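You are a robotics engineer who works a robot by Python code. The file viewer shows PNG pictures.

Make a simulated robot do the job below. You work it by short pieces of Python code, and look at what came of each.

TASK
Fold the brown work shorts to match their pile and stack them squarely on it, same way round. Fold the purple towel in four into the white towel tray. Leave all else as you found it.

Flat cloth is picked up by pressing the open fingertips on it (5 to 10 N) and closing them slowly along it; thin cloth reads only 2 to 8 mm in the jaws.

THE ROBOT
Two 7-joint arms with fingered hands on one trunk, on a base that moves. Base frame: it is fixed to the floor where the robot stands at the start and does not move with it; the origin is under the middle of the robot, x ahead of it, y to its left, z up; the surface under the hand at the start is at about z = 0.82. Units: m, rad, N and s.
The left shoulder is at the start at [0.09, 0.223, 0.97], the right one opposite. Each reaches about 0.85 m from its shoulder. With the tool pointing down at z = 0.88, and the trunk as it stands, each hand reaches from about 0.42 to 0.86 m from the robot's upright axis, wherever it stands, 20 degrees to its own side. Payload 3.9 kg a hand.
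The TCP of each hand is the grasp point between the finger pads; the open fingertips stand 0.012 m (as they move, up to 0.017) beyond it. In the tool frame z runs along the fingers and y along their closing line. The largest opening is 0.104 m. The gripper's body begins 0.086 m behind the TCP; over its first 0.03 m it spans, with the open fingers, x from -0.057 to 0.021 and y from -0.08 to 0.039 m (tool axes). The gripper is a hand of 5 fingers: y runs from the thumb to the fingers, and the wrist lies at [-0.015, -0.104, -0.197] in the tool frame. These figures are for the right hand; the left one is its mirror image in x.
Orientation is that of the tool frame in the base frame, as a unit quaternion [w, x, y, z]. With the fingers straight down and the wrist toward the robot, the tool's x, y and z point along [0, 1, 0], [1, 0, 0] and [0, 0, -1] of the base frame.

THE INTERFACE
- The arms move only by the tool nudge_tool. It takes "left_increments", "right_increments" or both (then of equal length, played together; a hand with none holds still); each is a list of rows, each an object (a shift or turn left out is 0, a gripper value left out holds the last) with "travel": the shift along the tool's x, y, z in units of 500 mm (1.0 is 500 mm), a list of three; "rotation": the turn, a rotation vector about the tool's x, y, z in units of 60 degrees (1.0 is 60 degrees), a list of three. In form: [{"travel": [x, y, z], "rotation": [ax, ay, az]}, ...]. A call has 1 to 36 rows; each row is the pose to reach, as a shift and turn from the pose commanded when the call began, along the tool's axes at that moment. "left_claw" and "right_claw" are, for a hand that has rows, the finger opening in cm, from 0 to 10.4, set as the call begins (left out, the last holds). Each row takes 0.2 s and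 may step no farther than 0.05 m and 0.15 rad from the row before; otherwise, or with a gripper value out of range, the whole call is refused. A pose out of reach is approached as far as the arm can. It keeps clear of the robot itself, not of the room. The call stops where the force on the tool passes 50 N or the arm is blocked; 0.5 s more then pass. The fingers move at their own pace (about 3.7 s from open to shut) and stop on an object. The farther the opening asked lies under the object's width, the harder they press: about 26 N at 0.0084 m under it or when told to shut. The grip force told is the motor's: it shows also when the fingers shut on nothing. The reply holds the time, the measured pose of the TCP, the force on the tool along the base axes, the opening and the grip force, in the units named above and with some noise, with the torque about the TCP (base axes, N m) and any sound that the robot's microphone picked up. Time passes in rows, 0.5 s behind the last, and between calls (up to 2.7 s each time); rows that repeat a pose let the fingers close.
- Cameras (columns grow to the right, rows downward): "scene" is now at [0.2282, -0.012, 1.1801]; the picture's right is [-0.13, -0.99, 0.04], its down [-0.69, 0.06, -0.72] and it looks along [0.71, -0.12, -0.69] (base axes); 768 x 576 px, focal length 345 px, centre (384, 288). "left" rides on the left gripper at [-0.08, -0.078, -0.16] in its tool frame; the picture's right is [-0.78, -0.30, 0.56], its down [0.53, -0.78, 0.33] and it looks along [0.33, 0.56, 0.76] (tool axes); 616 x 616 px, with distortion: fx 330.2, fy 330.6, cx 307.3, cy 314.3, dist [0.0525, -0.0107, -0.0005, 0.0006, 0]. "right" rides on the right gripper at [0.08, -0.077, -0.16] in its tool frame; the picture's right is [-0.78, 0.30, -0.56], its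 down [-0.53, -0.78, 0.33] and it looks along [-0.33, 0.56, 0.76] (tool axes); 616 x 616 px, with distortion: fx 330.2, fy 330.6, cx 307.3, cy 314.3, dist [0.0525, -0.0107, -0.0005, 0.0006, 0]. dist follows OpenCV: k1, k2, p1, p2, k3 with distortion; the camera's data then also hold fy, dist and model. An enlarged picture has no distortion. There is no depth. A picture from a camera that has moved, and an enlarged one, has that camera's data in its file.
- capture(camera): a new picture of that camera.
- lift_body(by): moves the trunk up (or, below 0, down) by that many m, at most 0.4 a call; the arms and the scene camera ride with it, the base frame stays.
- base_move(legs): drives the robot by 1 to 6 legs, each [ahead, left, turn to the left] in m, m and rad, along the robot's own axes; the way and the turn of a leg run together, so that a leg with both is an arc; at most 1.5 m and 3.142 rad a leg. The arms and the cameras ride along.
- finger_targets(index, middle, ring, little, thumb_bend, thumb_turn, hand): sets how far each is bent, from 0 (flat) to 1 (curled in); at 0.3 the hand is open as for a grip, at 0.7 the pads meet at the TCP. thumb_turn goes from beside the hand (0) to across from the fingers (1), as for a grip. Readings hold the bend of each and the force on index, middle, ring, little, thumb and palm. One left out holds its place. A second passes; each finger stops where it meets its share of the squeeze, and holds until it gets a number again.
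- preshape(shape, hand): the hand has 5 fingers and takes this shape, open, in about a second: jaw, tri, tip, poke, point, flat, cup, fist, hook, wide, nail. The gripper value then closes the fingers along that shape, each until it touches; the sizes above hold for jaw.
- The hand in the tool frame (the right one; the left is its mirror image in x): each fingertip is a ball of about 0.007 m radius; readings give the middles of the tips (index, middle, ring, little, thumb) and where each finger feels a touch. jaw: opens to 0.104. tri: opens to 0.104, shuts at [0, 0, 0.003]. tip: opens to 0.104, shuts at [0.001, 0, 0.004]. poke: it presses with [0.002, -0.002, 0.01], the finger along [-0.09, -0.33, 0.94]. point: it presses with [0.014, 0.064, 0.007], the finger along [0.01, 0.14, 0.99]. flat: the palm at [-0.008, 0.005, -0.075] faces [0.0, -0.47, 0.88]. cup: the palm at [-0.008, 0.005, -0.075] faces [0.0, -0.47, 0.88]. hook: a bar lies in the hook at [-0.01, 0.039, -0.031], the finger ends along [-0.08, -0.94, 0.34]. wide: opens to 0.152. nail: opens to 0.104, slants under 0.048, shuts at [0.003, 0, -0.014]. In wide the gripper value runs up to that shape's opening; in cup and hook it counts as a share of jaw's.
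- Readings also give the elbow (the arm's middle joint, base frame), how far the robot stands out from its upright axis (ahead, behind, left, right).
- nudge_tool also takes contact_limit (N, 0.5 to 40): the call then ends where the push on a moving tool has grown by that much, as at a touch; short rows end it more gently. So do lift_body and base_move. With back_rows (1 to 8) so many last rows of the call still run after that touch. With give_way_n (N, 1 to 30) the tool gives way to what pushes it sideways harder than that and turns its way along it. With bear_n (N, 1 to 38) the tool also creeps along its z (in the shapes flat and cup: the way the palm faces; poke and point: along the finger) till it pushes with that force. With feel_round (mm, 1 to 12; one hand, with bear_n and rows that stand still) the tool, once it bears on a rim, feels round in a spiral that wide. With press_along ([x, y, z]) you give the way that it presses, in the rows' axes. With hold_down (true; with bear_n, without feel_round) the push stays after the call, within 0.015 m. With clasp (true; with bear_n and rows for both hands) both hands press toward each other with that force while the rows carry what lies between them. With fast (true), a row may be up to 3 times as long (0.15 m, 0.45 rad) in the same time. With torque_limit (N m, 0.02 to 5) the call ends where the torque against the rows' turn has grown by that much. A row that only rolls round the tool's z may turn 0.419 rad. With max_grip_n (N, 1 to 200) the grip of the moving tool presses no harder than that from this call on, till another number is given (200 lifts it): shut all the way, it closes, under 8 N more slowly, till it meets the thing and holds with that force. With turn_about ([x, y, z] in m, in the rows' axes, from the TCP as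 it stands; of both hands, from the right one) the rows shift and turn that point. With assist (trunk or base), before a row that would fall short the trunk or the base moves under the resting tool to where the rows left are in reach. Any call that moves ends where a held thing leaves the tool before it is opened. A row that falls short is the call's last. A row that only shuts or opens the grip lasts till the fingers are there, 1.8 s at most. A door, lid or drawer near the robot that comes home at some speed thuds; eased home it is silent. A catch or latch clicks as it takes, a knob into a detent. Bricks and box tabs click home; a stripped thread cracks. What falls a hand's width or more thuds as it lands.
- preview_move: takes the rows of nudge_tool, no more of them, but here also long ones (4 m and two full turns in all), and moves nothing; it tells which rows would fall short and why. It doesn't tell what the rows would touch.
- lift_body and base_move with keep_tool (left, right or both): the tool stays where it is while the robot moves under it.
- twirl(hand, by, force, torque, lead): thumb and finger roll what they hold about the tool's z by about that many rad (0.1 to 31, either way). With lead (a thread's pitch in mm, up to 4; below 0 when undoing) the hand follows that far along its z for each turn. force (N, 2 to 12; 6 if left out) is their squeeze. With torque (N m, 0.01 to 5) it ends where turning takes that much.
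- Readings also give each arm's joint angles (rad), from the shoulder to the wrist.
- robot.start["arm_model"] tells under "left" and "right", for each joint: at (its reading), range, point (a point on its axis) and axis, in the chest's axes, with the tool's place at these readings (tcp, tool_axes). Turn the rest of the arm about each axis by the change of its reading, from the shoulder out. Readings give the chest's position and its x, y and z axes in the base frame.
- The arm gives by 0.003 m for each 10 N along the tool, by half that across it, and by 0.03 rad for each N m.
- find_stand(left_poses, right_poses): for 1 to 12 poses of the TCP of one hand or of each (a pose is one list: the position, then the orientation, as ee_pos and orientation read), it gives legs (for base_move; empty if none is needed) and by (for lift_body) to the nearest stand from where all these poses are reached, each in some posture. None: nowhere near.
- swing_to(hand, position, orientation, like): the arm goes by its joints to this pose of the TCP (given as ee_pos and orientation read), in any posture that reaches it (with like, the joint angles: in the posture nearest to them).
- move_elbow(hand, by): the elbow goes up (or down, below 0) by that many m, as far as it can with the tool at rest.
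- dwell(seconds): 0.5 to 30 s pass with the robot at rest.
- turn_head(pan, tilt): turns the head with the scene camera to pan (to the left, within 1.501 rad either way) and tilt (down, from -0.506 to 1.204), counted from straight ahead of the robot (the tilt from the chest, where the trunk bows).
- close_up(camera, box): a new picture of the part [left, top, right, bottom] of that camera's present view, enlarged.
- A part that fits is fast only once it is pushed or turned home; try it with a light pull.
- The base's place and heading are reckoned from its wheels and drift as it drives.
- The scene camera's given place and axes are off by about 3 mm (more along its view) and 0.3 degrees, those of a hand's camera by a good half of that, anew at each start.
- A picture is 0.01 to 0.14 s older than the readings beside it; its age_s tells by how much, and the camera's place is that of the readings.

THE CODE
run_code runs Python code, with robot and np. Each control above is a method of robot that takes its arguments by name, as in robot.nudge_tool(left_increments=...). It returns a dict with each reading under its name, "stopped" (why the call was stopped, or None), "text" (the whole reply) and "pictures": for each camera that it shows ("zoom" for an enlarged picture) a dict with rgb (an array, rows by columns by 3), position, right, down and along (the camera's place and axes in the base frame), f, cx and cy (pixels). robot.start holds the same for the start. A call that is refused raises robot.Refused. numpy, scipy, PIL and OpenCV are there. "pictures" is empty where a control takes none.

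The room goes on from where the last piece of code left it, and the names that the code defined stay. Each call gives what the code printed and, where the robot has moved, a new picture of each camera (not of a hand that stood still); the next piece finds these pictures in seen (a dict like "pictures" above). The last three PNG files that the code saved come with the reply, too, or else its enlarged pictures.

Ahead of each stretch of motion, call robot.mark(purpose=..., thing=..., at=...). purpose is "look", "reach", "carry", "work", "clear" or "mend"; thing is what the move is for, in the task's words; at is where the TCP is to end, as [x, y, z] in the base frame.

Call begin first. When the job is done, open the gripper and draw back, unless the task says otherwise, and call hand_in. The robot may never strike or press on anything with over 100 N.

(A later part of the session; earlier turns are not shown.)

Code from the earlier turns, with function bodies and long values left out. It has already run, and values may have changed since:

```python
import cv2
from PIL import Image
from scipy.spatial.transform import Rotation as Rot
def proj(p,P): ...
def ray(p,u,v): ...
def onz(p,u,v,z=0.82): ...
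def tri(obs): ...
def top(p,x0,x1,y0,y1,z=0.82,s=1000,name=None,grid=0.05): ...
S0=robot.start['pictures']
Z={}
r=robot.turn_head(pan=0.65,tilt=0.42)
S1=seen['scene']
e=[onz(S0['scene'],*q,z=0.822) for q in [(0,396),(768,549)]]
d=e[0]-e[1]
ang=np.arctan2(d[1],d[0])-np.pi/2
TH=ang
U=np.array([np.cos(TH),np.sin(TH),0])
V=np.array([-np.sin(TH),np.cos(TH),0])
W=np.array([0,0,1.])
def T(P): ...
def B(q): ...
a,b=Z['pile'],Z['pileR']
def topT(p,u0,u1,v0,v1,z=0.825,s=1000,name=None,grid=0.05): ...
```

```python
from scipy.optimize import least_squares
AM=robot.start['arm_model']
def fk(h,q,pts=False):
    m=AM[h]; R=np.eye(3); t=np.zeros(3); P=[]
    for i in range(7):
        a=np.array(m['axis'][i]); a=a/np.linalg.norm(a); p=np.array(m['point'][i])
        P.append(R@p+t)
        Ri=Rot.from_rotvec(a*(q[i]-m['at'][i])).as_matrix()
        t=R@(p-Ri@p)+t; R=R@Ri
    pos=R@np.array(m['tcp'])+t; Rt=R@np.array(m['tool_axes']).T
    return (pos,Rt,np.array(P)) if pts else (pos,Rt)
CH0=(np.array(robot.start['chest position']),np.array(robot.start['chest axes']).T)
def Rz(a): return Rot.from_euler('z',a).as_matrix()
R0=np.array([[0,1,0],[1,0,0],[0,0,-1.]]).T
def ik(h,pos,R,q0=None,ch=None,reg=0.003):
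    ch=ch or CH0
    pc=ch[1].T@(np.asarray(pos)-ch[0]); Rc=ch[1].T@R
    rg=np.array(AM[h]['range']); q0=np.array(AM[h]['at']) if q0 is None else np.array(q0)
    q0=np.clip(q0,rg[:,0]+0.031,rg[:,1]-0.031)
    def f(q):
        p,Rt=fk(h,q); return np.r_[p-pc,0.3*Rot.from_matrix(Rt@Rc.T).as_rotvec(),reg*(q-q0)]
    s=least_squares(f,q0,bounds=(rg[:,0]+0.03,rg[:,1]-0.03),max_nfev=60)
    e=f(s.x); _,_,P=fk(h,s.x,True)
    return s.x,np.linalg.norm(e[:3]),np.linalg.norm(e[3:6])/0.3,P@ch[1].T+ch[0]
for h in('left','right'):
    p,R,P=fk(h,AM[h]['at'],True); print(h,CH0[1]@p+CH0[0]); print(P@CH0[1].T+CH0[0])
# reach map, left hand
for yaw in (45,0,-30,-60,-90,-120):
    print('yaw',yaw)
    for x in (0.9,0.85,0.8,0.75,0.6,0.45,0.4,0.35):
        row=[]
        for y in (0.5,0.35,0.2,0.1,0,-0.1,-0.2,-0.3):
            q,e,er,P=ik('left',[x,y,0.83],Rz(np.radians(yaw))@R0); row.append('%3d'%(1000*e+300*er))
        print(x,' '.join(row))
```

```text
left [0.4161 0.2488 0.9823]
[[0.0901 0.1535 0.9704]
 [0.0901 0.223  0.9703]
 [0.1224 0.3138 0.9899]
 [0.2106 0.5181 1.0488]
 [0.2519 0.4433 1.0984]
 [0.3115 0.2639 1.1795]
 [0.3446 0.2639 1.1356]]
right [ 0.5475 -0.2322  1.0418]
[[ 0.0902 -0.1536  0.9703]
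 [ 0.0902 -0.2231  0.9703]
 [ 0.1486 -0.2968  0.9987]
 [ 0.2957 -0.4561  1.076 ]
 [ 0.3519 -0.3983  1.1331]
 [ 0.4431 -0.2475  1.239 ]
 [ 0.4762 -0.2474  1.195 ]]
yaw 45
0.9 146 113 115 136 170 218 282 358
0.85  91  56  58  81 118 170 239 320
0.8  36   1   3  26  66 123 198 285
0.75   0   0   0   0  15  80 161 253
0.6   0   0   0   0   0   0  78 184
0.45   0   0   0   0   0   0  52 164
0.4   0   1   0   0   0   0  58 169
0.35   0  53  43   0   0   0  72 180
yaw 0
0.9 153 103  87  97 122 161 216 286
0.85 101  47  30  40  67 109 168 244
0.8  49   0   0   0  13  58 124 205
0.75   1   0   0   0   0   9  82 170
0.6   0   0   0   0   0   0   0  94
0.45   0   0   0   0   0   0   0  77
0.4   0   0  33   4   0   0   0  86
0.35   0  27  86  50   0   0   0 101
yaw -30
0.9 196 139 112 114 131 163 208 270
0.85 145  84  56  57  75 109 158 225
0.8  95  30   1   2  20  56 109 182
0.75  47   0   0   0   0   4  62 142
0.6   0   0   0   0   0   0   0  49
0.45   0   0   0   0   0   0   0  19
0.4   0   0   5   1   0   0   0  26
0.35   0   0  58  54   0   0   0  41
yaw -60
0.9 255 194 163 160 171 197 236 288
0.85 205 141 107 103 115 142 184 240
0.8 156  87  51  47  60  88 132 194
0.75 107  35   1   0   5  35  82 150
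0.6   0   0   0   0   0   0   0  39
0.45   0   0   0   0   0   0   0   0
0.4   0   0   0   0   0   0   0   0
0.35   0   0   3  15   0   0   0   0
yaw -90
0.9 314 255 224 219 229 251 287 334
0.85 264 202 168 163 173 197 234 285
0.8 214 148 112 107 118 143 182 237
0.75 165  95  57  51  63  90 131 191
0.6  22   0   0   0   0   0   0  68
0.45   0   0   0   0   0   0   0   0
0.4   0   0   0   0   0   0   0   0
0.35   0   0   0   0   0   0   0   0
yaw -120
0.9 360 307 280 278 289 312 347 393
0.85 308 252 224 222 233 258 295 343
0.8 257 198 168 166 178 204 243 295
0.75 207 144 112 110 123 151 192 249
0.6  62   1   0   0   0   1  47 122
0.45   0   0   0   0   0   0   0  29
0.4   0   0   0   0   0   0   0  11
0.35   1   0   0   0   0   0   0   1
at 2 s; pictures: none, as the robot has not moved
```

```python
def segd(p1,q1,p2,q2):
    t=np.linspace(0,1,12)[:,None]
    A=p1+t*(q1-p1);Bq=p2+t*(q2-p2)
    return np.min(np.linalg.norm(A[:,None]-Bq[None],axis=-1))
def caps(h,P,pos,R):
    s=1 if h=='right' else -1
    cam=pos+R@np.array([0.08*s,-0.077,-0.16]); wr=pos+R@np.array([-0.015*s,-0.104,-0.197])
    kn=pos+R@np.array([-0.02*s,0.0,-0.09])
    return [(P[1],P[3],0.065),(P[3],P[5],0.055),(P[5],wr,0.055),(wr,kn,0.045),(kn,pos,0.045),(cam,cam,0.04)]
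def clear(cl,cr): return min(segd(a,b,c,d)-r1-r2 for a,b,r1 in cl for c,d,r2 in cr)
def evalst(st,L,Rr,qs=None,ch=None):
    # st=(u,v,heading deg) in table frame; L,Rr=(pos table, R table)
    Rb=Rz(np.radians(st[2])); o=np.array([st[0],st[1],0]); out={};C={}
    for h,g in(('left',L),('right',Rr)):
        pos=Rb.T@(np.array(g[0])-o); R=Rb.T@g[1]
        q,e,er,P=ik(h,pos,R,None if qs is None else qs[h],ch=ch)
        out[h]=q; out[h+'e']=e+0.3*er; C[h]=caps(h,P,pos,R); out[h+'P']=P; out[h+'pos']=pos
    out['clear']=clear(C['left'],C['right'])
    return out
def Rt(yaw,tilt=0,roll=0):
    # yaw: direction of tool y; tilt>0: fingers point toward +y (wrist goes back and down); roll about y
    return Rz(np.radians(yaw))@R0@Rot.from_euler('x',-np.radians(tilt)).as_matrix()@Rot.from_euler('y',np.radians(roll)).as_matrix()
print(Rt(0,20))
for hd in (20,30,40,50):
  for ur in (0.04,0.09):
    s=''
    for vr in (0.1,0.15,0.2,0.25,0.3,0.35):
        o=evalst((ur,vr,hd),([0.49,0.57,0.835],Rt(-70)),([0.885,0.46,0.835],Rt(70)))
        s+=' | %.2f: %3d %3d %4d'%(vr,1000*o['lefte'],1000*o['righte'],1000*o['clear'])
    print('pick',hd,ur,s); s=''
    for vr in (-0.15,-0.1,-0.05,0,0.05,0.1):
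        o=evalst((ur,vr,hd),([0.49,0.01,0.85],Rt(-70,-15)),([0.885,0.12,0.85],Rt(70,25)))
        s+=' | %.2f: %3d %3d %4d'%(vr,1000*o['lefte'],1000*o['righte'],1000*o['clear'])
    print('rel ',hd,ur,s)
```

```text
[[ 0.      0.9397  0.342 ]
 [ 1.      0.      0.    ]
 [ 0.      0.342  -0.9397]]
pick 20 0.04  | 0.10:   0 241  231 | 0.15:   0 224  221 | 0.20:   0 211  213 | 0.25:   0 203  206 | 0.30:   0 199  199 | 0.35:   0 200  191
rel  20 0.04  | -0.15:   0 159   80 | -0.10:   0 155   78 | -0.05:   0 155   72 | 0.00:   0 160   63 | 0.05:   0 168   52 | 0.10:   0 179   38
pick 20 0.09  | 0.10:   0 197  241 | 0.15:   0 180  238 | 0.20:   0 168  233 | 0.25:   0 161  229 | 0.30:   0 160  223 | 0.35:   0 162  216
rel  20 0.09  | -0.15:   0 118  114 | -0.10:   0 116  112 | -0.05:   0 118  107 | 0.00:   0 125   97 | 0.05:   0 135   85 | 0.10:   0 148   49
pick 30 0.04  | 0.10:   0 204  233 | 0.15:   0 190  226 | 0.20:   0 181  221 | 0.25:   0 177  215 | 0.30:   0 177  208 | 0.35:   0 182  199
rel  30 0.04  | -0.15:   0 133   99 | -0.10:   0 133   95 | -0.05:   0 137   87 | 0.00:   0 145   76 | 0.05:   0 156   62 | 0.10:  43   2   -8
pick 30 0.09  | 0.10:   0 161  241 | 0.15:   0 148  241 | 0.20:   0 140  241 | 0.25:   0 137  240 | 0.30:   0 139  233 | 0.35:   0 146  225
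rel  30 0.09  | -0.15:   0  94  134 | -0.10:   0  96  129 | -0.05:   0 102  121 | 0.00:   0 112   94 | 0.05:   0 126   55 | 0.10:  19 142   17
pick 40 0.04  | 0.10:   0 174  237 | 0.15:   0 164  233 | 0.20:   0 159  228 | 0.25:   0 159  222 | 0.30:   0 163  214 | 0.35:   0 171  204
rel  40 0.04  | -0.15:   0 115  112 | -0.10:   0 119  105 | -0.05:   0 127   95 | 0.00:  25 138   73 | 0.05:  69 153   39 | 0.10: 115 172    9
pick 40 0.09  | 0.10:   0 132  241 | 0.15:   0 123  241 | 0.20:   0 120  241 | 0.25:   0 121  241 | 0.30:   0 127  239 | 0.35:   0 137  229
rel  40 0.09  | -0.15:   0  79  147 | -0.10:   0  85  139 | -0.05:   0  94  101 | 0.00:   0 108   60 | 0.05:  37 126   23 | 0.10:  87 149   -7
pick 50 0.04  | 0.10:  25 152  241 | 0.15:   1 147  237 | 0.20:   0 146  231 | 0.25:   0 150  224 | 0.30:   0 158  214 | 0.35:   0 169  202
rel  50 0.04  | -0.15:   0 106  118 | -0.10:  25 114  108 | -0.05:  59 125   79 | 0.00:  97 143   45 | 0.05: 139   0  -30 | 0.10: 184   0  -65
pick 50 0.09  | 0.10:   0 111  241 | 0.15:   0 107  241 | 0.20:   0 108  241 | 0.25:   0 113  241 | 0.30:   0 123  240 | 0.35:   0 137  227
rel  50 0.09  | -0.15:   0  72  150 | -0.10:   0  81  106 | -0.05:  17  96   64 | 0.00:  59 118   26 | 0.05: 104   0  -27 | 0.10: 150   0  -61
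at 2 s; pictures: none, as the robot has not moved
```

```python
for h,sg in(('right',-1),('left',1)):
  for pos in ([0.75,0.2*sg,0.835],[0.55,0.15*sg,0.835],[0.45,-0.05*sg,0.835]):
    print(h,pos)
    for dr in (1,-1):
      q=None
      for yaw in range(0,181*dr,30*dr):
        q,e,er,P=ik(h,pos,Rt(yaw),q); print('  ',yaw,np.round(q,2),int(1000*e+300*er),np.round(P[3],2))
        if e+er>0.2: break
```

```text
right [0.75, -0.2, 0.835]
   0 [ 1.92  0.51 -1.48  1.1  -1.95  1.17 -2.5 ] 0 [ 0.39 -0.37  0.99]
   30 [ 2.03  0.6  -1.7   1.18 -1.57  0.93 -2.97] 52 [ 0.37 -0.39  1.02]
   60 [ 2.27  0.63 -2.15  1.51 -1.57  0.53 -2.97] 200 [ 0.35 -0.4   1.07]
   0 [ 1.92  0.51 -1.48  1.1  -1.95  1.17 -2.5 ] 0 [ 0.39 -0.37  0.99]
   -30 [ 1.96  0.38 -1.55  1.03 -2.12  1.41 -1.95] 0 [ 0.4  -0.33  1.  ]
   -60 [ 1.96  0.15 -1.58  0.68 -2.15  1.64 -1.61] 0 [ 0.42 -0.25  1.01]
   -90 [ 1.96 -0.13 -1.61  0.13 -2.15  1.76 -1.41] 32 [ 0.41 -0.16  1.  ]
   -120 [ 1.96 -0.11 -1.66  0.13 -1.98  1.95 -0.95] 91 [ 0.41 -0.17  1.  ]
   -150 [ 2.04 -0.07 -2.54  0.2  -0.85  1.98 -0.43] 139 [ 0.41 -0.19  1.01]
right [0.55, -0.15, 0.835]
   0 [ 1.94  0.8  -1.47  2.04 -2.05  1.48 -1.9 ] 0 [ 0.33 -0.44  0.99]
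   30 [ 1.88  0.9  -1.4   1.97 -1.83  1.19 -2.55] 0 [ 0.31 -0.47  0.98]
   60 [ 2.08  0.9  -1.66  1.96 -1.57  0.97 -2.97] 72 [ 0.3  -0.47  1.02]
   90 [ 2.64  0.61 -2.54  2.14 -1.73  0.21 -2.97] 211 [ 0.3  -0.4   1.15]
   0 [ 1.94  0.8  -1.47  2.04 -2.05  1.48 -1.9 ] 0 [ 0.33 -0.44  0.99]
   -30 [ 1.97  0.63 -1.5   1.96 -2.07  1.82 -1.39] 0 [ 0.37 -0.4   1.  ]
   -60 [ 2.09  0.47 -1.67  1.78 -1.86  1.98 -0.89] 0 [ 0.38 -0.35  1.04]
   -90 [ 2.22  0.32 -1.89  1.53 -1.5   1.98 -0.48] 0 [ 0.39 -0.31  1.08]
   -120 [ 2.27  0.21 -2.07  1.27 -1.15  1.98 -0.16] 0 [ 0.39 -0.27  1.09]
   -150 [ 2.27  0.17 -2.19  1.06 -0.83  1.98  0.18] 0 [ 0.39 -0.26  1.09]
   -180 [ 2.24  0.23 -2.21  0.98 -0.59  1.92  0.59] 0 [ 0.39 -0.28  1.08]
right [0.45, 0.05, 0.835]
   0 [ 2.01  0.17 -1.5   2.02 -2.02  1.76 -1.35] 0 [ 0.41 -0.26  1.02]
   30 [ 1.96  0.34 -1.46  2.09 -2.02  1.43 -1.89] 0 [ 0.4  -0.31  1.01]
   60 [ 1.87  0.44 -1.38  2.02 -1.81  1.19 -2.57] 0 [ 0.39 -0.35  0.98]
   90 [ 2.    0.44 -1.54  2.01 -1.57  0.97 -2.97] 76 [ 0.39 -0.34  1.02]
   120 [ 2.67 -0.02 -2.54  1.59 -2.82 -0.93 -1.81] 0 [ 0.33 -0.21  1.2 ]
   150 [ 2.63 -0.16 -2.54  1.41 -2.83 -1.27 -2.15] 41 [ 0.33 -0.16  1.18]
   180 [ 2.71 -0.32 -2.54  1.37 -2.83 -1.46 -2.51] 99 [ 0.3  -0.11  1.19]
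   0 [ 2.01  0.17 -1.5   2.02 -2.02  1.76 -1.35] 0 [ 0.41 -0.26  1.02]
   -30 [ 2.07  0.01 -1.55  1.85 -1.85  1.98 -0.88] 0 [ 0.41 -0.21  1.04]
   -60 [ 2.21 -0.11 -1.71  1.61 -1.5   1.98 -0.46] 0 [ 0.39 -0.17  1.08]
   -90 [ 2.27 -0.2  -1.84  1.36 -1.16  1.98 -0.13] 0 [ 0.38 -0.14  1.09]
   -120 [ 2.27 -0.23 -1.93  1.16 -0.87  1.98  0.22] 0 [ 0.38 -0.13  1.09]
   -150 [ 2.24 -0.18 -1.97  1.08 -0.64  1.9   0.63] 0 [ 0.39 -0.15  1.08]
   -180 [ 2.25 -0.06 -2.    1.15 -0.46  1.68  1.03] 0 [ 0.39 -0.19  1.09]
left [0.75, 0.2, 0.835]
   0 [ 1.98  0.51 -1.59  1.1   1.26 -1.13  0.66] 0 [0.38 0.37 1.  ]
   30 [ 2.01  0.38 -1.66  1.03  1.11 -1.37  1.22] 0 [0.4  0.33 1.02]
   60 [ 2.    0.15 -1.7   0.68  1.09 -1.61  1.55] 0 [0.41 0.25 1.01]
   90 [ 1.96 -0.13 -1.71  0.13  1.09 -1.75  1.74] 32 [0.41 0.16 1.  ]
   120 [ 1.96 -0.11 -1.67  0.13  1.17 -1.95  2.19] 91 [0.41 0.17 1.  ]
   150 [ 2.04 -0.07 -2.54  0.2   2.29 -1.98  2.71] 139 [0.41 0.19 1.01]
   0 [ 1.98  0.51 -1.59  1.1   1.26 -1.13  0.66] 0 [0.38 0.37 1.  ]
   -30 [ 1.89  0.51 -1.39  0.93  1.55 -1.1  -0.13] 0 [0.39 0.37 0.98]
   -60 [ 1.9   0.27 -1.21  0.34  1.77 -1.37 -1.01] 0 [0.41 0.29 0.99]
   -90 [ 1.93  0.18 -1.18  0.13  1.83 -1.62 -1.56] 57 [0.41 0.26 1.  ]
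   -120 [ 1.94  0.15 -1.26  0.13  1.83 -1.84 -1.99] 112 [0.42 0.25 1.  ]
left [0.55, 0.15, 0.835]
   0 [ 2.03  0.8  -1.57  2.04  1.12 -1.42  1.27] 0 [0.33 0.44 1.01]
   30 [ 2.05  0.63 -1.6   1.96  1.12 -1.76  1.79] 0 [0.36 0.4  1.02]
   60 [ 2.09  0.47 -1.67  1.78  1.29 -1.98  2.25] 0 [0.38 0.35 1.04]
   90 [ 2.22  0.32 -1.89  1.53  1.64 -1.98  2.66] 0 [0.39 0.31 1.08]
   120 [ 2.29  0.2  -2.1   1.27  2.02 -1.96  2.97] 0 [0.39 0.27 1.1 ]
   150 [ 2.31  0.01 -2.54  0.84  2.54 -1.98  2.97] 55 [0.39 0.21 1.1 ]
   180 [ 2.17  0.13 -2.54  0.62  2.65 -1.98  2.97] 200 [0.41 0.25 1.06]
   0 [ 2.03  0.8  -1.57  2.04  1.12 -1.42  1.27] 0 [0.33 0.44 1.01]
   -30 [ 1.97  0.91 -1.5   1.97  1.34 -1.14  0.61] 0 [0.31 0.47 1.  ]
   -60 [ 1.85  0.9  -1.37  1.79  1.71 -1.13 -0.16] 0 [0.31 0.47 0.97]
   -90 [ 1.79  0.78 -1.27  1.54  1.98 -1.37 -0.81] 0 [0.34 0.44 0.96]
   -120 [ 1.79  0.61 -1.25  1.28  2.08 -1.7  -1.32] 0 [0.37 0.39 0.96]
   -150 [ 1.86  0.44 -1.36  1.07  2.11 -1.98 -1.8 ] 0 [0.39 0.35 0.98]
   -180 [ 2.16  0.28 -2.01  0.98  2.4  -1.98 -2.46] 0 [0.4  0.29 1.06]
left [0.45, -0.05, 0.835]
   0 [ 2.11  0.18 -1.58  2.03  1.18 -1.67  1.83] 0 [0.41 0.26 1.05]
   30 [ 2.12  0.02 -1.59  1.85  1.34 -1.93  2.28] 0 [0.41 0.21 1.05]
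   60 [ 2.21 -0.11 -1.71  1.61  1.64 -1.98  2.68] 0 [0.39 0.17 1.08]
   90 [ 2.35 -0.23 -1.93  1.36  2.07 -1.9   2.97] 0 [0.37 0.13 1.11]
   120 [ 2.6  -0.37 -2.42  1.22  2.73 -1.71  2.97] 36 [0.32 0.09 1.16]
   150 [ 2.37 -0.37 -2.54  0.8   2.83 -1.98  2.97] 164 [0.36 0.09 1.1 ]
   0 [ 2.11  0.18 -1.58  2.03  1.18 -1.67  1.83] 0 [0.41 0.26 1.05]
   -30 [ 2.06  0.35 -1.55  2.09  1.16 -1.34  1.29] 0 [0.4  0.32 1.03]
   -60 [ 1.96  0.45 -1.48  2.02  1.37 -1.1   0.59] 0 [0.39 0.35 1.  ]
   -90 [ 1.82  0.43 -1.33  1.83  1.71 -1.16 -0.18] 0 [0.4  0.34 0.96]
   -120 [ 1.76  0.3  -1.24  1.59  1.95 -1.42 -0.8 ] 0 [0.41 0.3  0.94]
   -150 [ 1.76  0.14 -1.23  1.35  2.05 -1.74 -1.29] 0 [0.42 0.25 0.95]
   -180 [ 1.85 -0.01 -1.35  1.16  2.12 -1.98 -1.78] 0 [0.42 0.2  0.97]
at 2 s; pictures: none, as the robot has not moved
```

```python
def ikc(h,pos,R,ch=None,n=5):
    # continuation from the start posture
    ch=ch or CH0
    q=np.array(AM[h]['at']); p0,Ra=fk(h,q); p0=ch[1]@p0+ch[0]; Ra=ch[1]@Ra
    rv=Rot.from_matrix(R@Ra.T).as_rotvec()
    for t in np.linspace(0,1,n+1)[1:]:
        q,e,er,P=ik(h,p0+t*(pos-p0),Rot.from_rotvec(t*rv).as_matrix()@Ra,q,ch=ch)
    return q,e,er,P
def evalst(st,L,Rr,ch=None):
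    Rb=Rz(np.radians(st[2])); o=np.array([st[0],st[1],0]); out={};C={}
    for h,g in(('left',L),('right',Rr)):
        pos=Rb.T@(np.array(g[0])-o); R=Rb.T@g[1]
        q,e,er,P=ikc(h,pos,R,ch=ch,n=2)
        out[h]=q; out[h+'e']=e+0.3*er; C[h]=caps(h,P,pos,R); out[h+'P']=P; out[h+'pos']=pos
    out['clear']=clear(C['left'],C['right'])
    return out
def sweep(name,L,Rr,hds,urs,vrs):
    for hd in hds:
        for ur in urs:
            s=''
            for vr in vrs:
                o=evalst((ur,vr,hd),L,Rr); s+=' | %.2f: %3d %3d %4d'%(vr,1000*o['lefte'],1000*o['righte'],1000*o['clear'])
            print(name,hd,ur,s)
for ry in (-70,-45):
  print('ry',ry)
  sweep('pick',([0.885,0.46,0.835],Rt(-65)),([0.49,0.57,0.835],Rt(ry)),(-30,-40,-50),(0.09,),(0.5,0.55,0.6,0.65,0.7,0.75))
  sweep('rel',([0.885,0.12,0.85],Rt(-65,-15)),([0.49,0.01,0.85],Rt(ry,-15)),(-30,-40,-50),(0.09,),(0.15,0.2,0.25,0.3,0.35,0.4))
sweep('pick2',([0.655,0.255,0.835],Rt(0,0,8)),([0.655,0.045,0.835],Rt(0,0,-8)),(0,-20,-30,-40),(0.09,),(0.1,0.15,0.2,0.25,0.3,0.35))
sweep('hang',([0.845,-0.32,1.12],Rt(-90,0,8)),([0.635,-0.32,1.12],Rt(-90,0,-8)),(-30,-40,-50,-60),(0.09,),(-0.3,-0.2,-0.1,0,0.1,0.2))
sweep('place',([0.845,-0.09,0.87],Rt(-90,20,8)),([0.635,-0.09,0.87],Rt(-90,20,-8)),(-30,-40,-50,-60),(0.09,),(-0.2,-0.1,0,0.1,0.2,0.3))
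```

```text
ry -70
pick -30 0.09  | 0.50:   0 142  -65 | 0.55:   0  88  -49 | 0.60:   0  33  -39 | 0.65:   0   0  -43 | 0.70:  16   0  -57 | 0.75:  43   0  -37
pick -40 0.09  | 0.50:   0 198  -68 | 0.55:   0 147  -50 | 0.60:   0  95  -30 | 0.65:   0  43  -13 | 0.70:   0   0   -5 | 0.75:   2   0  -33
pick -50 0.09  | 0.50:   0 242  -84 | 0.55:   0 199  -61 | 0.60:   0 151  -47 | 0.65:   0 103  -22 | 0.70:   0  55    2 | 0.75:   0   8   14
rel -30 0.09  | 0.15:   0   0  121 | 0.20:   1   0  109 | 0.25:  17   0  113 | 0.30:  38   0  135 | 0.35:  63   0  151 | 0.40:  92   0  164
rel -40 0.09  | 0.15:   0   0  131 | 0.20:   0   0  155 | 0.25:   0   0  165 | 0.30:   1   0  140 | 0.35:  23   0  144 | 0.40:  49   0  159
rel -50 0.09  | 0.15:   0   7  107 | 0.20:   0   0  143 | 0.25:   0   0  169 | 0.30:   0   0  169 | 0.35:   0   0  169 | 0.40:  13   0  152
ry -45
pick -30 0.09  | 0.50:   0 103  -80 | 0.55:   0  48  -64 | 0.60:   0   0  -47 | 0.65:   0   0  -43 | 0.70:  16   0  -48 | 0.75:  43   0  -24
pick -40 0.09  | 0.50:   0 157  -84 | 0.55:   0 104  -67 | 0.60:   0  52  -45 | 0.65:   0   0  -22 | 0.70:   0   0   -8 | 0.75:   2   0  -22
pick -50 0.09  | 0.50:   0 200  -83 | 0.55:   0 155  -82 | 0.60:   0 106  -59 | 0.65:   0  57  -32 | 0.70:   0   7   -8 | 0.75:   0   0   11
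rel -30 0.09  | 0.15:   0   0  101 | 0.20:   1   0   94 | 0.25:  17   0   99 | 0.30:  38   0  123 | 0.35:  63   0  146 | 0.40:  92   0  163
rel -40 0.09  | 0.15:   0   0  109 | 0.20:   0   0  133 | 0.25:   0   0  147 | 0.30:   1   0  128 | 0.35:  23   0  133 | 0.40:  49   0  156
rel -50 0.09  | 0.15:   0   0   92 | 0.20:   0   0  123 | 0.25:   0   0  149 | 0.30:   0   0  169 | 0.35:   0   0  169 | 0.40:  13   0  141
pick2 0 0.09  | 0.10:   0   0  -72 | 0.15:   0   0  -72 | 0.20:   0   0  -72 | 0.25:   0   0  -72 | 0.30:   0   0  -72 | 0.35:   0   0  -72
pick2 -20 0.09  | 0.10:   0   0  -72 | 0.15:   0   0  -72 | 0.20:   0   0  -72 | 0.25:   0   0  -72 | 0.30:   0   0  -72 | 0.35:   0   0  -72
pick2 -30 0.09  | 0.10:   0   0  -72 | 0.15:   0   0  -72 | 0.20:   0   0  -72 | 0.25:   0   0  -72 | 0.30:   0   0  -72 | 0.35:   0   0  -72
pick2 -40 0.09  | 0.10:   0  52  -72 | 0.15:   0  10  -72 | 0.20:   0   0  -72 | 0.25:   0   0  -72 | 0.30:   0   0  -72 | 0.35:   0   0  -72
hang -30 0.09  | -0.30:  28 208  -72 | -0.20:  47 145  -72 | -0.10:  81  96  -72 | 0.00: 130  66  -72 | 0.10: 190  67  -72 | 0.20: 259  87  -72
hang -40 0.09  | -0.30:   3 261  -72 | -0.20:  17 197  -72 | -0.10:  47 147  -72 | 0.00:  92 115  -72 | 0.10: 149 109  -72 | 0.20: 217 128  -72
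hang -50 0.09  | -0.30:   0 311  -72 | -0.20:   0 252  -72 | -0.10:  19 204  -72 | 0.00:  59 173  -72 | 0.10: 113 161  -72 | 0.20: 178 172  -72
hang -60 0.09  | -0.30:   6 355  -72 | -0.20:   0 302  -72 | -0.10:   1 261  -72 | 0.00:  33 232  -72 | 0.10:  82 219  -72 | 0.20: 143 226  -72
place -30 0.09  | -0.20:   0 353  -72 | -0.10:   0 257  -72 | 0.00:   0 167  -72 | 0.10:   0  84  -72 | 0.20:   0  10  -72 | 0.30:  42   0  -72
place -40 0.09  | -0.20:   0 421  -72 | -0.10:   0 325  -72 | 0.00:   0 235  -72 | 0.10:   0 152  -72 | 0.20:   0  81  -72 | 0.30:   1  29  -72
place -50 0.09  | -0.20:   0 477  -72 | -0.10:   0 391  -72 | 0.00:   0 304  -72 | 0.10:   0 223  -72 | 0.20:   0 155  -72 | 0.30:   0 105  -72
place -60 0.09  | -0.20:   0 516  -72 | -0.10:   0 443  -72 | 0.00:   0 369  -72 | 0.10:   0 295  -72 | 0.20:   0 231  -72 | 0.30:   0 182  -72
at 2 s; pictures: none, as the robot has not moved
```

```python
def quat(R):
    q=Rot.from_matrix(R).as_quat(); return [float(q[3]),float(q[0]),float(q[1]),float(q[2])]
def Rq(q): return Rot.from_quat([q[1],q[2],q[3],q[0]]).as_matrix()
print('far right corner',T(onz(S0['scene'],712,185,0.822)))
for q in [(636,535),(650,575),(5,420),(22,482)]:
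    print(q,[T(onz(S0['scene'],*q,z)) for z in (0.78,0.5,0.0)])
print('left leg foot',T(onz(S1,326,388,0)),T(onz(S1,298,352,0)))
print(Rt(0,0,8))
for z in (0.75,0.83,1.0,1.1,1.2,1.3,1.4):
    r=robot.find_stand(left_poses=[[1.3,0.22,z]+quat(R0)])
    print(z,{k:v for k,v in r.items() if k in('legs','by')}, r['text'][:200] if z==0.83 else '')
```

```text
far right corner [ 1.093  -0.5884  0.822 ]
(636, 535) [array([ 0.3407, -0.1905,  0.78  ]), array([ 0.424 , -0.3629,  0.5   ]), array([ 0.5728, -0.6708,  0.    ])]
(650, 575) [array([ 0.3102, -0.1925,  0.78  ]), array([ 0.3721, -0.3664,  0.5   ]), array([ 0.4828, -0.6768,  0.    ])]
(5, 420) [array([0.3276, 0.4998, 0.78  ]), array([0.4018, 0.8105, 0.5   ]), array([0.5343, 1.3653, 0.    ])]
(22, 482) [array([0.2758, 0.424 , 0.78  ]), array([0.3137, 0.6816, 0.5   ]), array([0.3814, 1.1416, 0.    ])]
left leg foot [0.369  1.1322 0.    ] [0.3688 1.4234 0.    ]
[[ 0.      1.      0.    ]
 [ 0.9903  0.      0.1392]
 [ 0.1392  0.     -0.9903]]
0.75 {'legs': None, 'by': None} 
0.83 {'legs': None, 'by': None} legs: None
by: None
1.0 {'legs': None, 'by': None} 
1.1 {'legs': None, 'by': None} 
1.2 {'legs': None, 'by': None} 
1.3 {'legs': None, 'by': None} 
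1.4 {'legs': None, 'by': None}
at 2 s; pictures: scene
```

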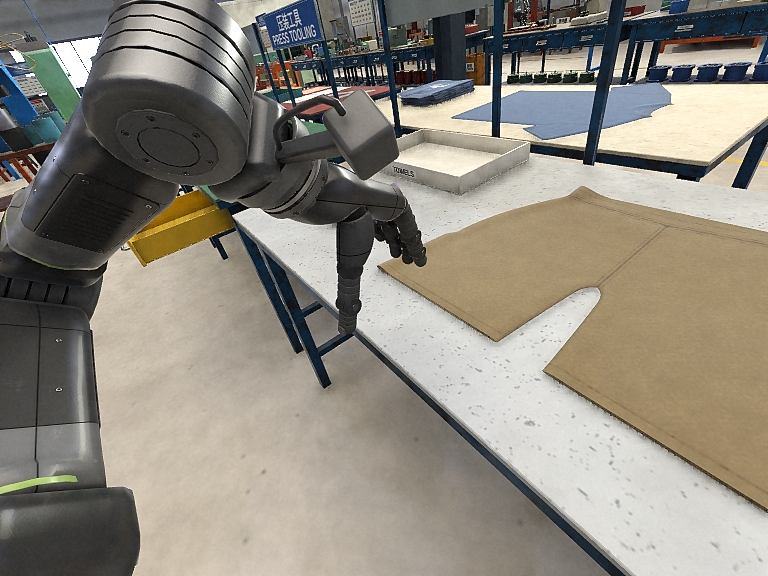

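```python
for x in (0.86,0.9,0.95,1.0):
  for z in (0.83,1.15,1.3):
    r=robot.find_stand(left_poses=[[x,0.22,z]+quat(R0)])
    print(x,z,{k:v for k,v in r.items() if k in('legs','by')})
# wrist outward: left roll
print(Rt(0,0,-8)@np.array([0,0,-1]))
ch=(CH0[0]+[0,0,0.15],CH0[1])
def sweep(name,L,Rr,hds,urs,vrs,ch=None):
    for hd in hds:
        for ur in urs:
            s=''
            for vr in vrs:
                o=evalst((ur,vr,hd),L,Rr,ch); s+=' | %.2f: %3d %3d %4d'%(vr,1000*o['lefte'],1000*o['righte'],1000*o['clear'])
            print(name,hd,ur,s)
sweep('pick2',([0.655,0.255,0.835],Rt(0,0,-12)),([0.655,0.045,0.835],Rt(0,0,12)),(-20,),(0.12,),(0.15,0.25),ch)
sweep('hang',([0.84,-0.38,1.10],Rt(-90,0,-12)),([0.63,-0.38,1.10],Rt(-90,0,12)),(-10,-20,-30,-40),(0.13,),(-0.3,-0.2,-0.1,0,0.1),ch)
sweep('place',([0.84,-0.09,0.87],Rt(-90,0,-12)),([0.63,-0.09,0.87],Rt(-90,0,12)),(-10,-20,-30,-40),(0.13,),(-0.1,0,0.1,0.2,0.3),ch)
```

```text
0.86 0.83 {'legs': [[0.15, 0.0, 0.0], [0.0, 0.0, -0.262]], 'by': 0.0}
0.86 1.15 {'legs': [[0.225, 0.0, 0.0], [0.0, 0.0, -0.262]], 'by': 0.1}
0.86 1.3 {'legs': [[0.375, 0.15, 0.0]], 'by': 0.2}
0.9 0.83 {'legs': [[0.15, 0.0, 0.0], [0.0, 0.0, -0.262]], 'by': 0.0}
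0.9 1.15 {'legs': [[0.3, 0.0, 0.0]], 'by': 0.2}
0.9 1.3 {'legs': [[0.375, 0.075, 0.0], [0.0, 0.0, -0.262]], 'by': 0.2}
0.95 0.83 {'legs': [[0.225, 0.075, 0.0], [0.0, 0.0, -0.262]], 'by': 0.0}
0.95 1.15 {'legs': [[0.375, 0.15, 0.0]], 'by': 0.2}
0.95 1.3 {'legs': [[0.375, 0.075, 0.0], [0.0, 0.0, -0.262]], 'by': 0.2}
1.0 0.83 {'legs': [[0.3, 0.0, 0.0], [0.0, 0.0, -0.262]], 'by': 0.1}
1.0 1.15 {'legs': [[0.375, 0.075, 0.0], [0.0, 0.0, -0.262]], 'by': 0.2}
1.0 1.3 {'legs': [[0.375, 0.15, 0.0], [0.0, 0.0, -0.524]], 'by': 0.2}
[0.     0.1392 0.9903]
pick2 -20 0.12  | 0.15:   0   0   40 | 0.25:   0   0   40
hang -10 0.13  | -0.30:  60   0    0 | -0.20:  96   0   23 | -0.10: 146   0   40 | 0.00: 207   0   40 | 0.10: 282   0   40
hang -20 0.13  | -0.30:  17   0   -3 | -0.20:  52   0   21 | -0.10: 100   0   40 | 0.00: 161   0   40 | 0.10: 231   0   40
hang -30 0.13  | -0.30:   0  31   38 | -0.20:  10   0   19 | -0.10:  57   0   40 | 0.00: 116   0   40 | 0.10: 185   0   40
hang -40 0.13  | -0.30:   0  97   40 | -0.20:   0  15   40 | -0.10:  17   0   36 | 0.00:  73   0   40 | 0.10: 141   0   40
place -10 0.13  | -0.10:  17   0  -64 | 0.00:  41   0  -17 | 0.10:  80   0   24 | 0.20: 133   0   40 | 0.30: 199   0   40
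place -20 0.13  | -0.10:   0  50  -15 | 0.00:   1   0   -5 | 0.10:  35   0   18 | 0.20:  86   0   40 | 0.30: 150   0   40
place -30 0.13  | -0.10:   0 122   -1 | 0.00:   0  20   40 | 0.10:   0   0   40 | 0.20:  41   0   40 | 0.30: 104   0   40
place -40 0.13  | -0.10:   0 191   -5 | 0.00:   0  93   40 | 0.10:   0   3   40 | 0.20:   1   0   40 | 0.30:  59   0   40
at 2 s; pictures: scene
```

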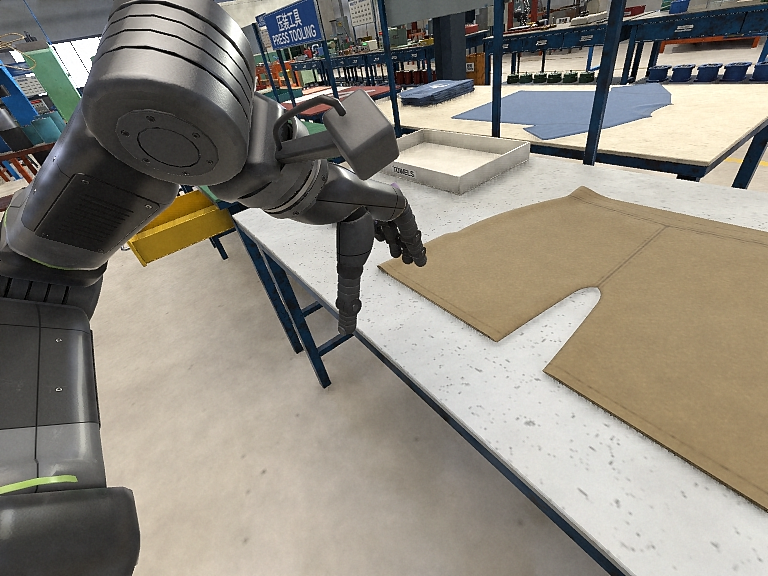

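```python
robot.mark(purpose='look',thing='room between the trunk and the table',at=[0.418,0.249,0.981])
r=robot.turn_head(pan=0.0,tilt=1.15)
p=robot.capture(camera='scene')['pictures']['scene']; SD=p
print({k:v for k,v in p.items() if k!='rgb'})
```

```text
{'position': array([0.1835, 0.0002, 1.1386]), 'right': array([-0.0006, -1.    ,  0.0004]), 'down': array([-0.9914,  0.0006, -0.1307]), 'along': array([ 0.1307, -0.0005, -0.9914]), 'f': 345.2, 'cx': 384.0, 'cy': 288.0, 'age_s': 0.041}
at 3 s; pictures: scene
```

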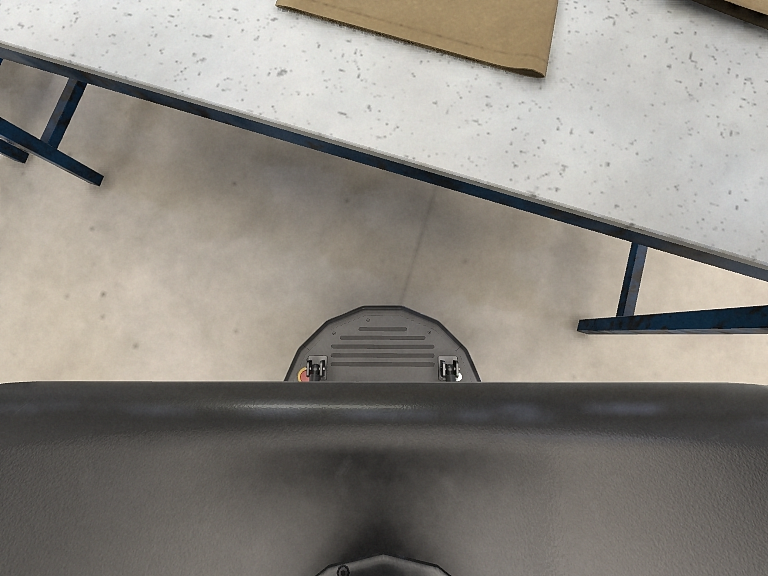

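```python
SEED={'left':np.array(AM['left']['at']),'right':np.array(AM['right']['at'])+np.array([0,0,0,0,np.pi,-2*AM['right']['at'][5],np.pi])}
print(fk('right',SEED['right'])[0],fk('right',AM['right']['at'])[0])
def ikc(h,pos,R,ch=None,n=5):
    ch=ch or CH0
    q=SEED[h].copy(); p0,Ra=fk(h,q); p0=ch[1]@p0+ch[0]; Ra=ch[1]@Ra
    rv=Rot.from_matrix(R@Ra.T).as_rotvec()
    for t in np.linspace(0,1,n+1)[1:]:
        q,e,er,P=ik(h,p0+t*(pos-p0),Rot.from_rotvec(t*rv).as_matrix()@Ra,q,ch=ch)
    return q,e,er,P
for dz in (0,0.1):
  ch=(CH0[0]+[0,0,dz],CH0[1]); print('dz',dz)
  sweep('pick',([0.49,0.57,0.835],Rt(-80)),([0.89,0.455,0.835],Rt(75)),(20,30,40),(0.12,),(0.15,0.2,0.25,0.3,0.35,0.4),ch)
  sweep('rel',([0.49,0.0,0.86],Rt(-80,-20)),([0.89,0.11,0.86],Rt(90,25)),(20,30,40),(0.12,),(-0.15,-0.1,-0.05,0,0.05,0.1),ch)
```

```text
[ 0.456  -0.2325  0.1986] [ 0.456  -0.2324  0.1985]
dz 0
pick 20 0.12  | 0.15:   0  88  253 | 0.20:   0  59  253 | 0.25:   0  33  253 | 0.30:   0  11  244 | 0.35:   0   0  252 | 0.40:   0   0  245
pick 30 0.12  | 0.15:   0  42  253 | 0.20:   0  14  253 | 0.25:   0   0  253 | 0.30:   0   0  253 | 0.35:   0   0  253 | 0.40:   0   0  247
pick 40 0.12  | 0.15:   0   1  253 | 0.20:   0   0  253 | 0.25:   0   0  253 | 0.30:   0   0  253 | 0.35:   0   0  253 | 0.40:   0   0  223
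rel 20 0.12  | -0.15:   0  51   80 | -0.10:   0  31   57 | -0.05:   0  15   32 | 0.00:   0   3    9 | 0.05:   0   0   -7 | 0.10:   0   0  -33
rel 30 0.12  | -0.15:   0   8   75 | -0.10:   0   0   75 | -0.05:   0   0   59 | 0.00:   0   0   35 | 0.05:   0   0    5 | 0.10:  41   0  -25
rel 40 0.12  | -0.15:   0   0  107 | -0.10:   0   0   85 | -0.05:   0   0   57 | 0.00:   5   0   26 | 0.05:  54   0   -4 | 0.10: 104   0  -35
dz 0.1
pick 20 0.12  | 0.15:   0  87  253 | 0.20:   0  58  253 | 0.25:   0  32  253 | 0.30:   0   9  253 | 0.35:   0   0  253 | 0.40:   0   0  253
pick 30 0.12  | 0.15:   0  41  253 | 0.20:   0  12  253 | 0.25:   0   0  253 | 0.30:   0   0  253 | 0.35:   0   0  253 | 0.40:   0   0  253
pick 40 0.12  | 0.15:   0   1  253 | 0.20:   0   0  253 | 0.25:   0   0  253 | 0.30:   0   0  253 | 0.35:   0   0  253 | 0.40:   0   0  249
rel 20 0.12  | -0.15:   0  56   96 | -0.10:   0  35   76 | -0.05:   0  19   53 | 0.00:   0   7   29 | 0.05:   0   1    8 | 0.10:   0   1  -14
rel 30 0.12  | -0.15:   0  13   91 | -0.10:   0   0   83 | -0.05:   0   0   71 | 0.00:   0   0   50 | 0.05:   0   0   17 | 0.10:  48   0  -23
rel 40 0.12  | -0.15:   0   0  116 | -0.10:   0   0   99 | -0.05:   0   0   73 | 0.00:  11   0   31 | 0.05:  63   0  -10 | 0.10: 115   0  -49
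at 3 s; pictures: none, as the robot has not moved
```

```python
ST={'r':r}
def keep(r):
    ST['r']=r
    if r.get('stopped'): print('STOPPED:',r['stopped'])
    return r
RT=Rz(TH); OFF=np.zeros(3)   # base = RT@table+OFF (corrected for drift later)
def T(P): return (np.asarray(P,float)-OFF)@RT
def B(q): return np.asarray(q,float)@RT.T+OFF
def pose(h):
    r=ST['r']; return T(r[h+'_ee_pos']),RT.T@Rq(r[h+'_orientation'])
def stand():
    x,y,a=ST['r']['robot x, y, heading']; p=T([x,y,0]); return p[0],p[1],np.degrees(a-np.arctan2(RT[1,0],RT[0,0]))
def leg_to(u,v,hd,frm=None):
    u0,v0,h0=frm or stand(); th=np.radians(hd-h0); d=(Rz(np.radians(h0)).T@np.array([u-u0,v-v0,0]))[:2]
    if abs(th)>1e-3:
        Vm=np.array([[np.sin(th),-(1-np.cos(th))],[1-np.cos(th),np.sin(th)]])/th; d=np.linalg.solve(Vm,d)
    return [float(d[0]),float(d[1]),float(th)]
def show(hs=('left','right')):
    r=ST['r']; print('t',r['t'],'stand',np.round(stand(),3))
    for h in hs:
        p,R=pose(h); y=R[:,1]
        print(h,np.round(p,4),'yaw %.1f'%np.degrees(np.arctan2(y[1],y[0])),'z',np.round(R[:,2],2),'F',np.round(RT.T@np.array(r[h+'_force']),1),'open',r[h+'_opening'],'grip',r[h+'_gripper_force'],'ff',r[h+'_finger forces'],'\n    q',r[h+'_joint angles'],'elbow',np.round(T(r[h+'_elbow']),2))
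robot.mark(purpose='reach',thing='brown work shorts',at=B([0.49,0.57,0.85]).tolist())
keep(robot.turn_head(pan=-0.5,tilt=0.5))
lg=leg_to(0.11,0.2,40); print(lg)
r=keep(robot.base_move(legs=[lg])); show(); print(r['stands out'])
```

```text
[0.1924902522048018, 0.1254591746762352, 0.40072338401633506]
t 6.8 stand [ 0.11   0.21  40.589]
left [0.2683 0.6666 0.9808] yaw 40.4 z [-0. -0. -1.] F [-0.3 -0.2  0.3] open 0.1036 grip 0.0 ff [0.0, 0.0, 0.0, 0.1, 0.0, 0.0] 
    q [2.4, 1.176, -1.326, 2.255, 1.635, -1.71, 1.079] elbow [-0.06  0.74  1.05]
right [0.6804 0.3861 1.0403] yaw 40.4 z [-0. -0. -1.] F [ 0.   0.  -0.1] open 0.1036 grip 0.0 ff [0.1, 0.0, 0.0, 0.0, 0.1, 0.0] 
    q [2.307, 0.846, -1.295, 1.709, -1.679, 1.717, -2.306] elbow [0.63 0.05 1.08]
[0.62, 0.44, 0.59, 0.53]
at 7 s; pictures: scene, right, left
```

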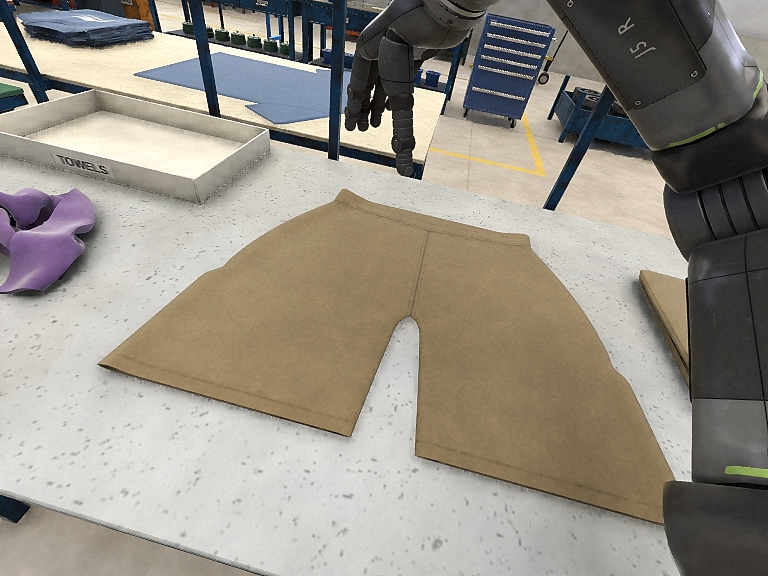

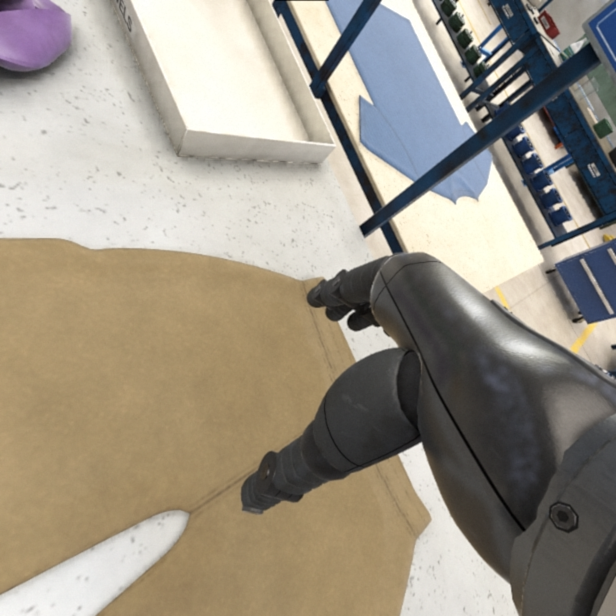

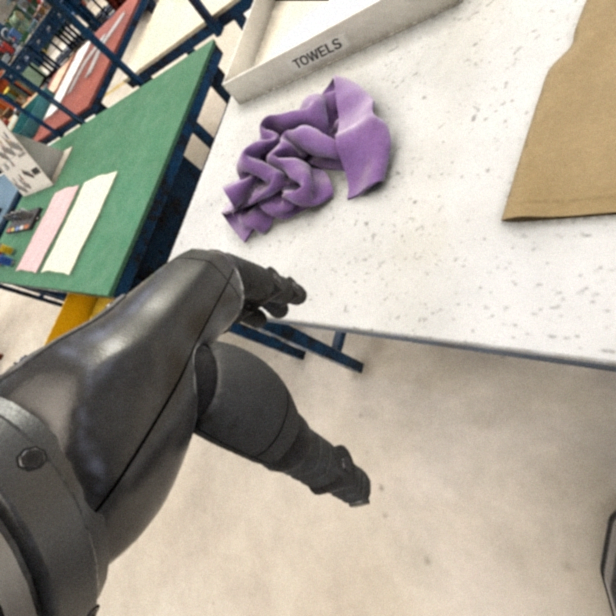

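```python
S2=dict(seen)
topT(S2['scene'],0.3,1.15,-0.2,1.1,z=0.828,name='a.png')
Z['wc']=robot.close_up(camera='scene',box=[290,160,410,250])['pictures']['zoom']
Z['hc']=robot.close_up(camera='scene',box=[70,310,190,400])['pictures']['zoom']
Z['wcR']=robot.close_up(camera='right',box=[240,230,350,340])['pictures']['zoom']
Z['towL']=robot.close_up(camera='left',box=[200,50,410,260])['pictures']['zoom']
im=np.hstack([Z['wc']['rgb'],Z['hc']['rgb']]); Image.fromarray(im).save('b.png')
im=np.hstack([Z['wcR']['rgb'],Z['towL']['rgb']]); Image.fromarray(im).save('c.png')
print(T(tri([(S2['scene'],97,364),(S2['left'],503,219)])[0]))
print(T(tri([(S2['scene'],409,316),(S2['right'],189,513)])[0]),T(onz(S0['scene'],278,247,0.828)))
```

```text
[0.4546 0.6123 0.836 ]
[0.6461 0.3028 0.8259] [0.6431 0.2917 0.828 ]
at 7 s; pictures: a.png, b.png, c.png
```

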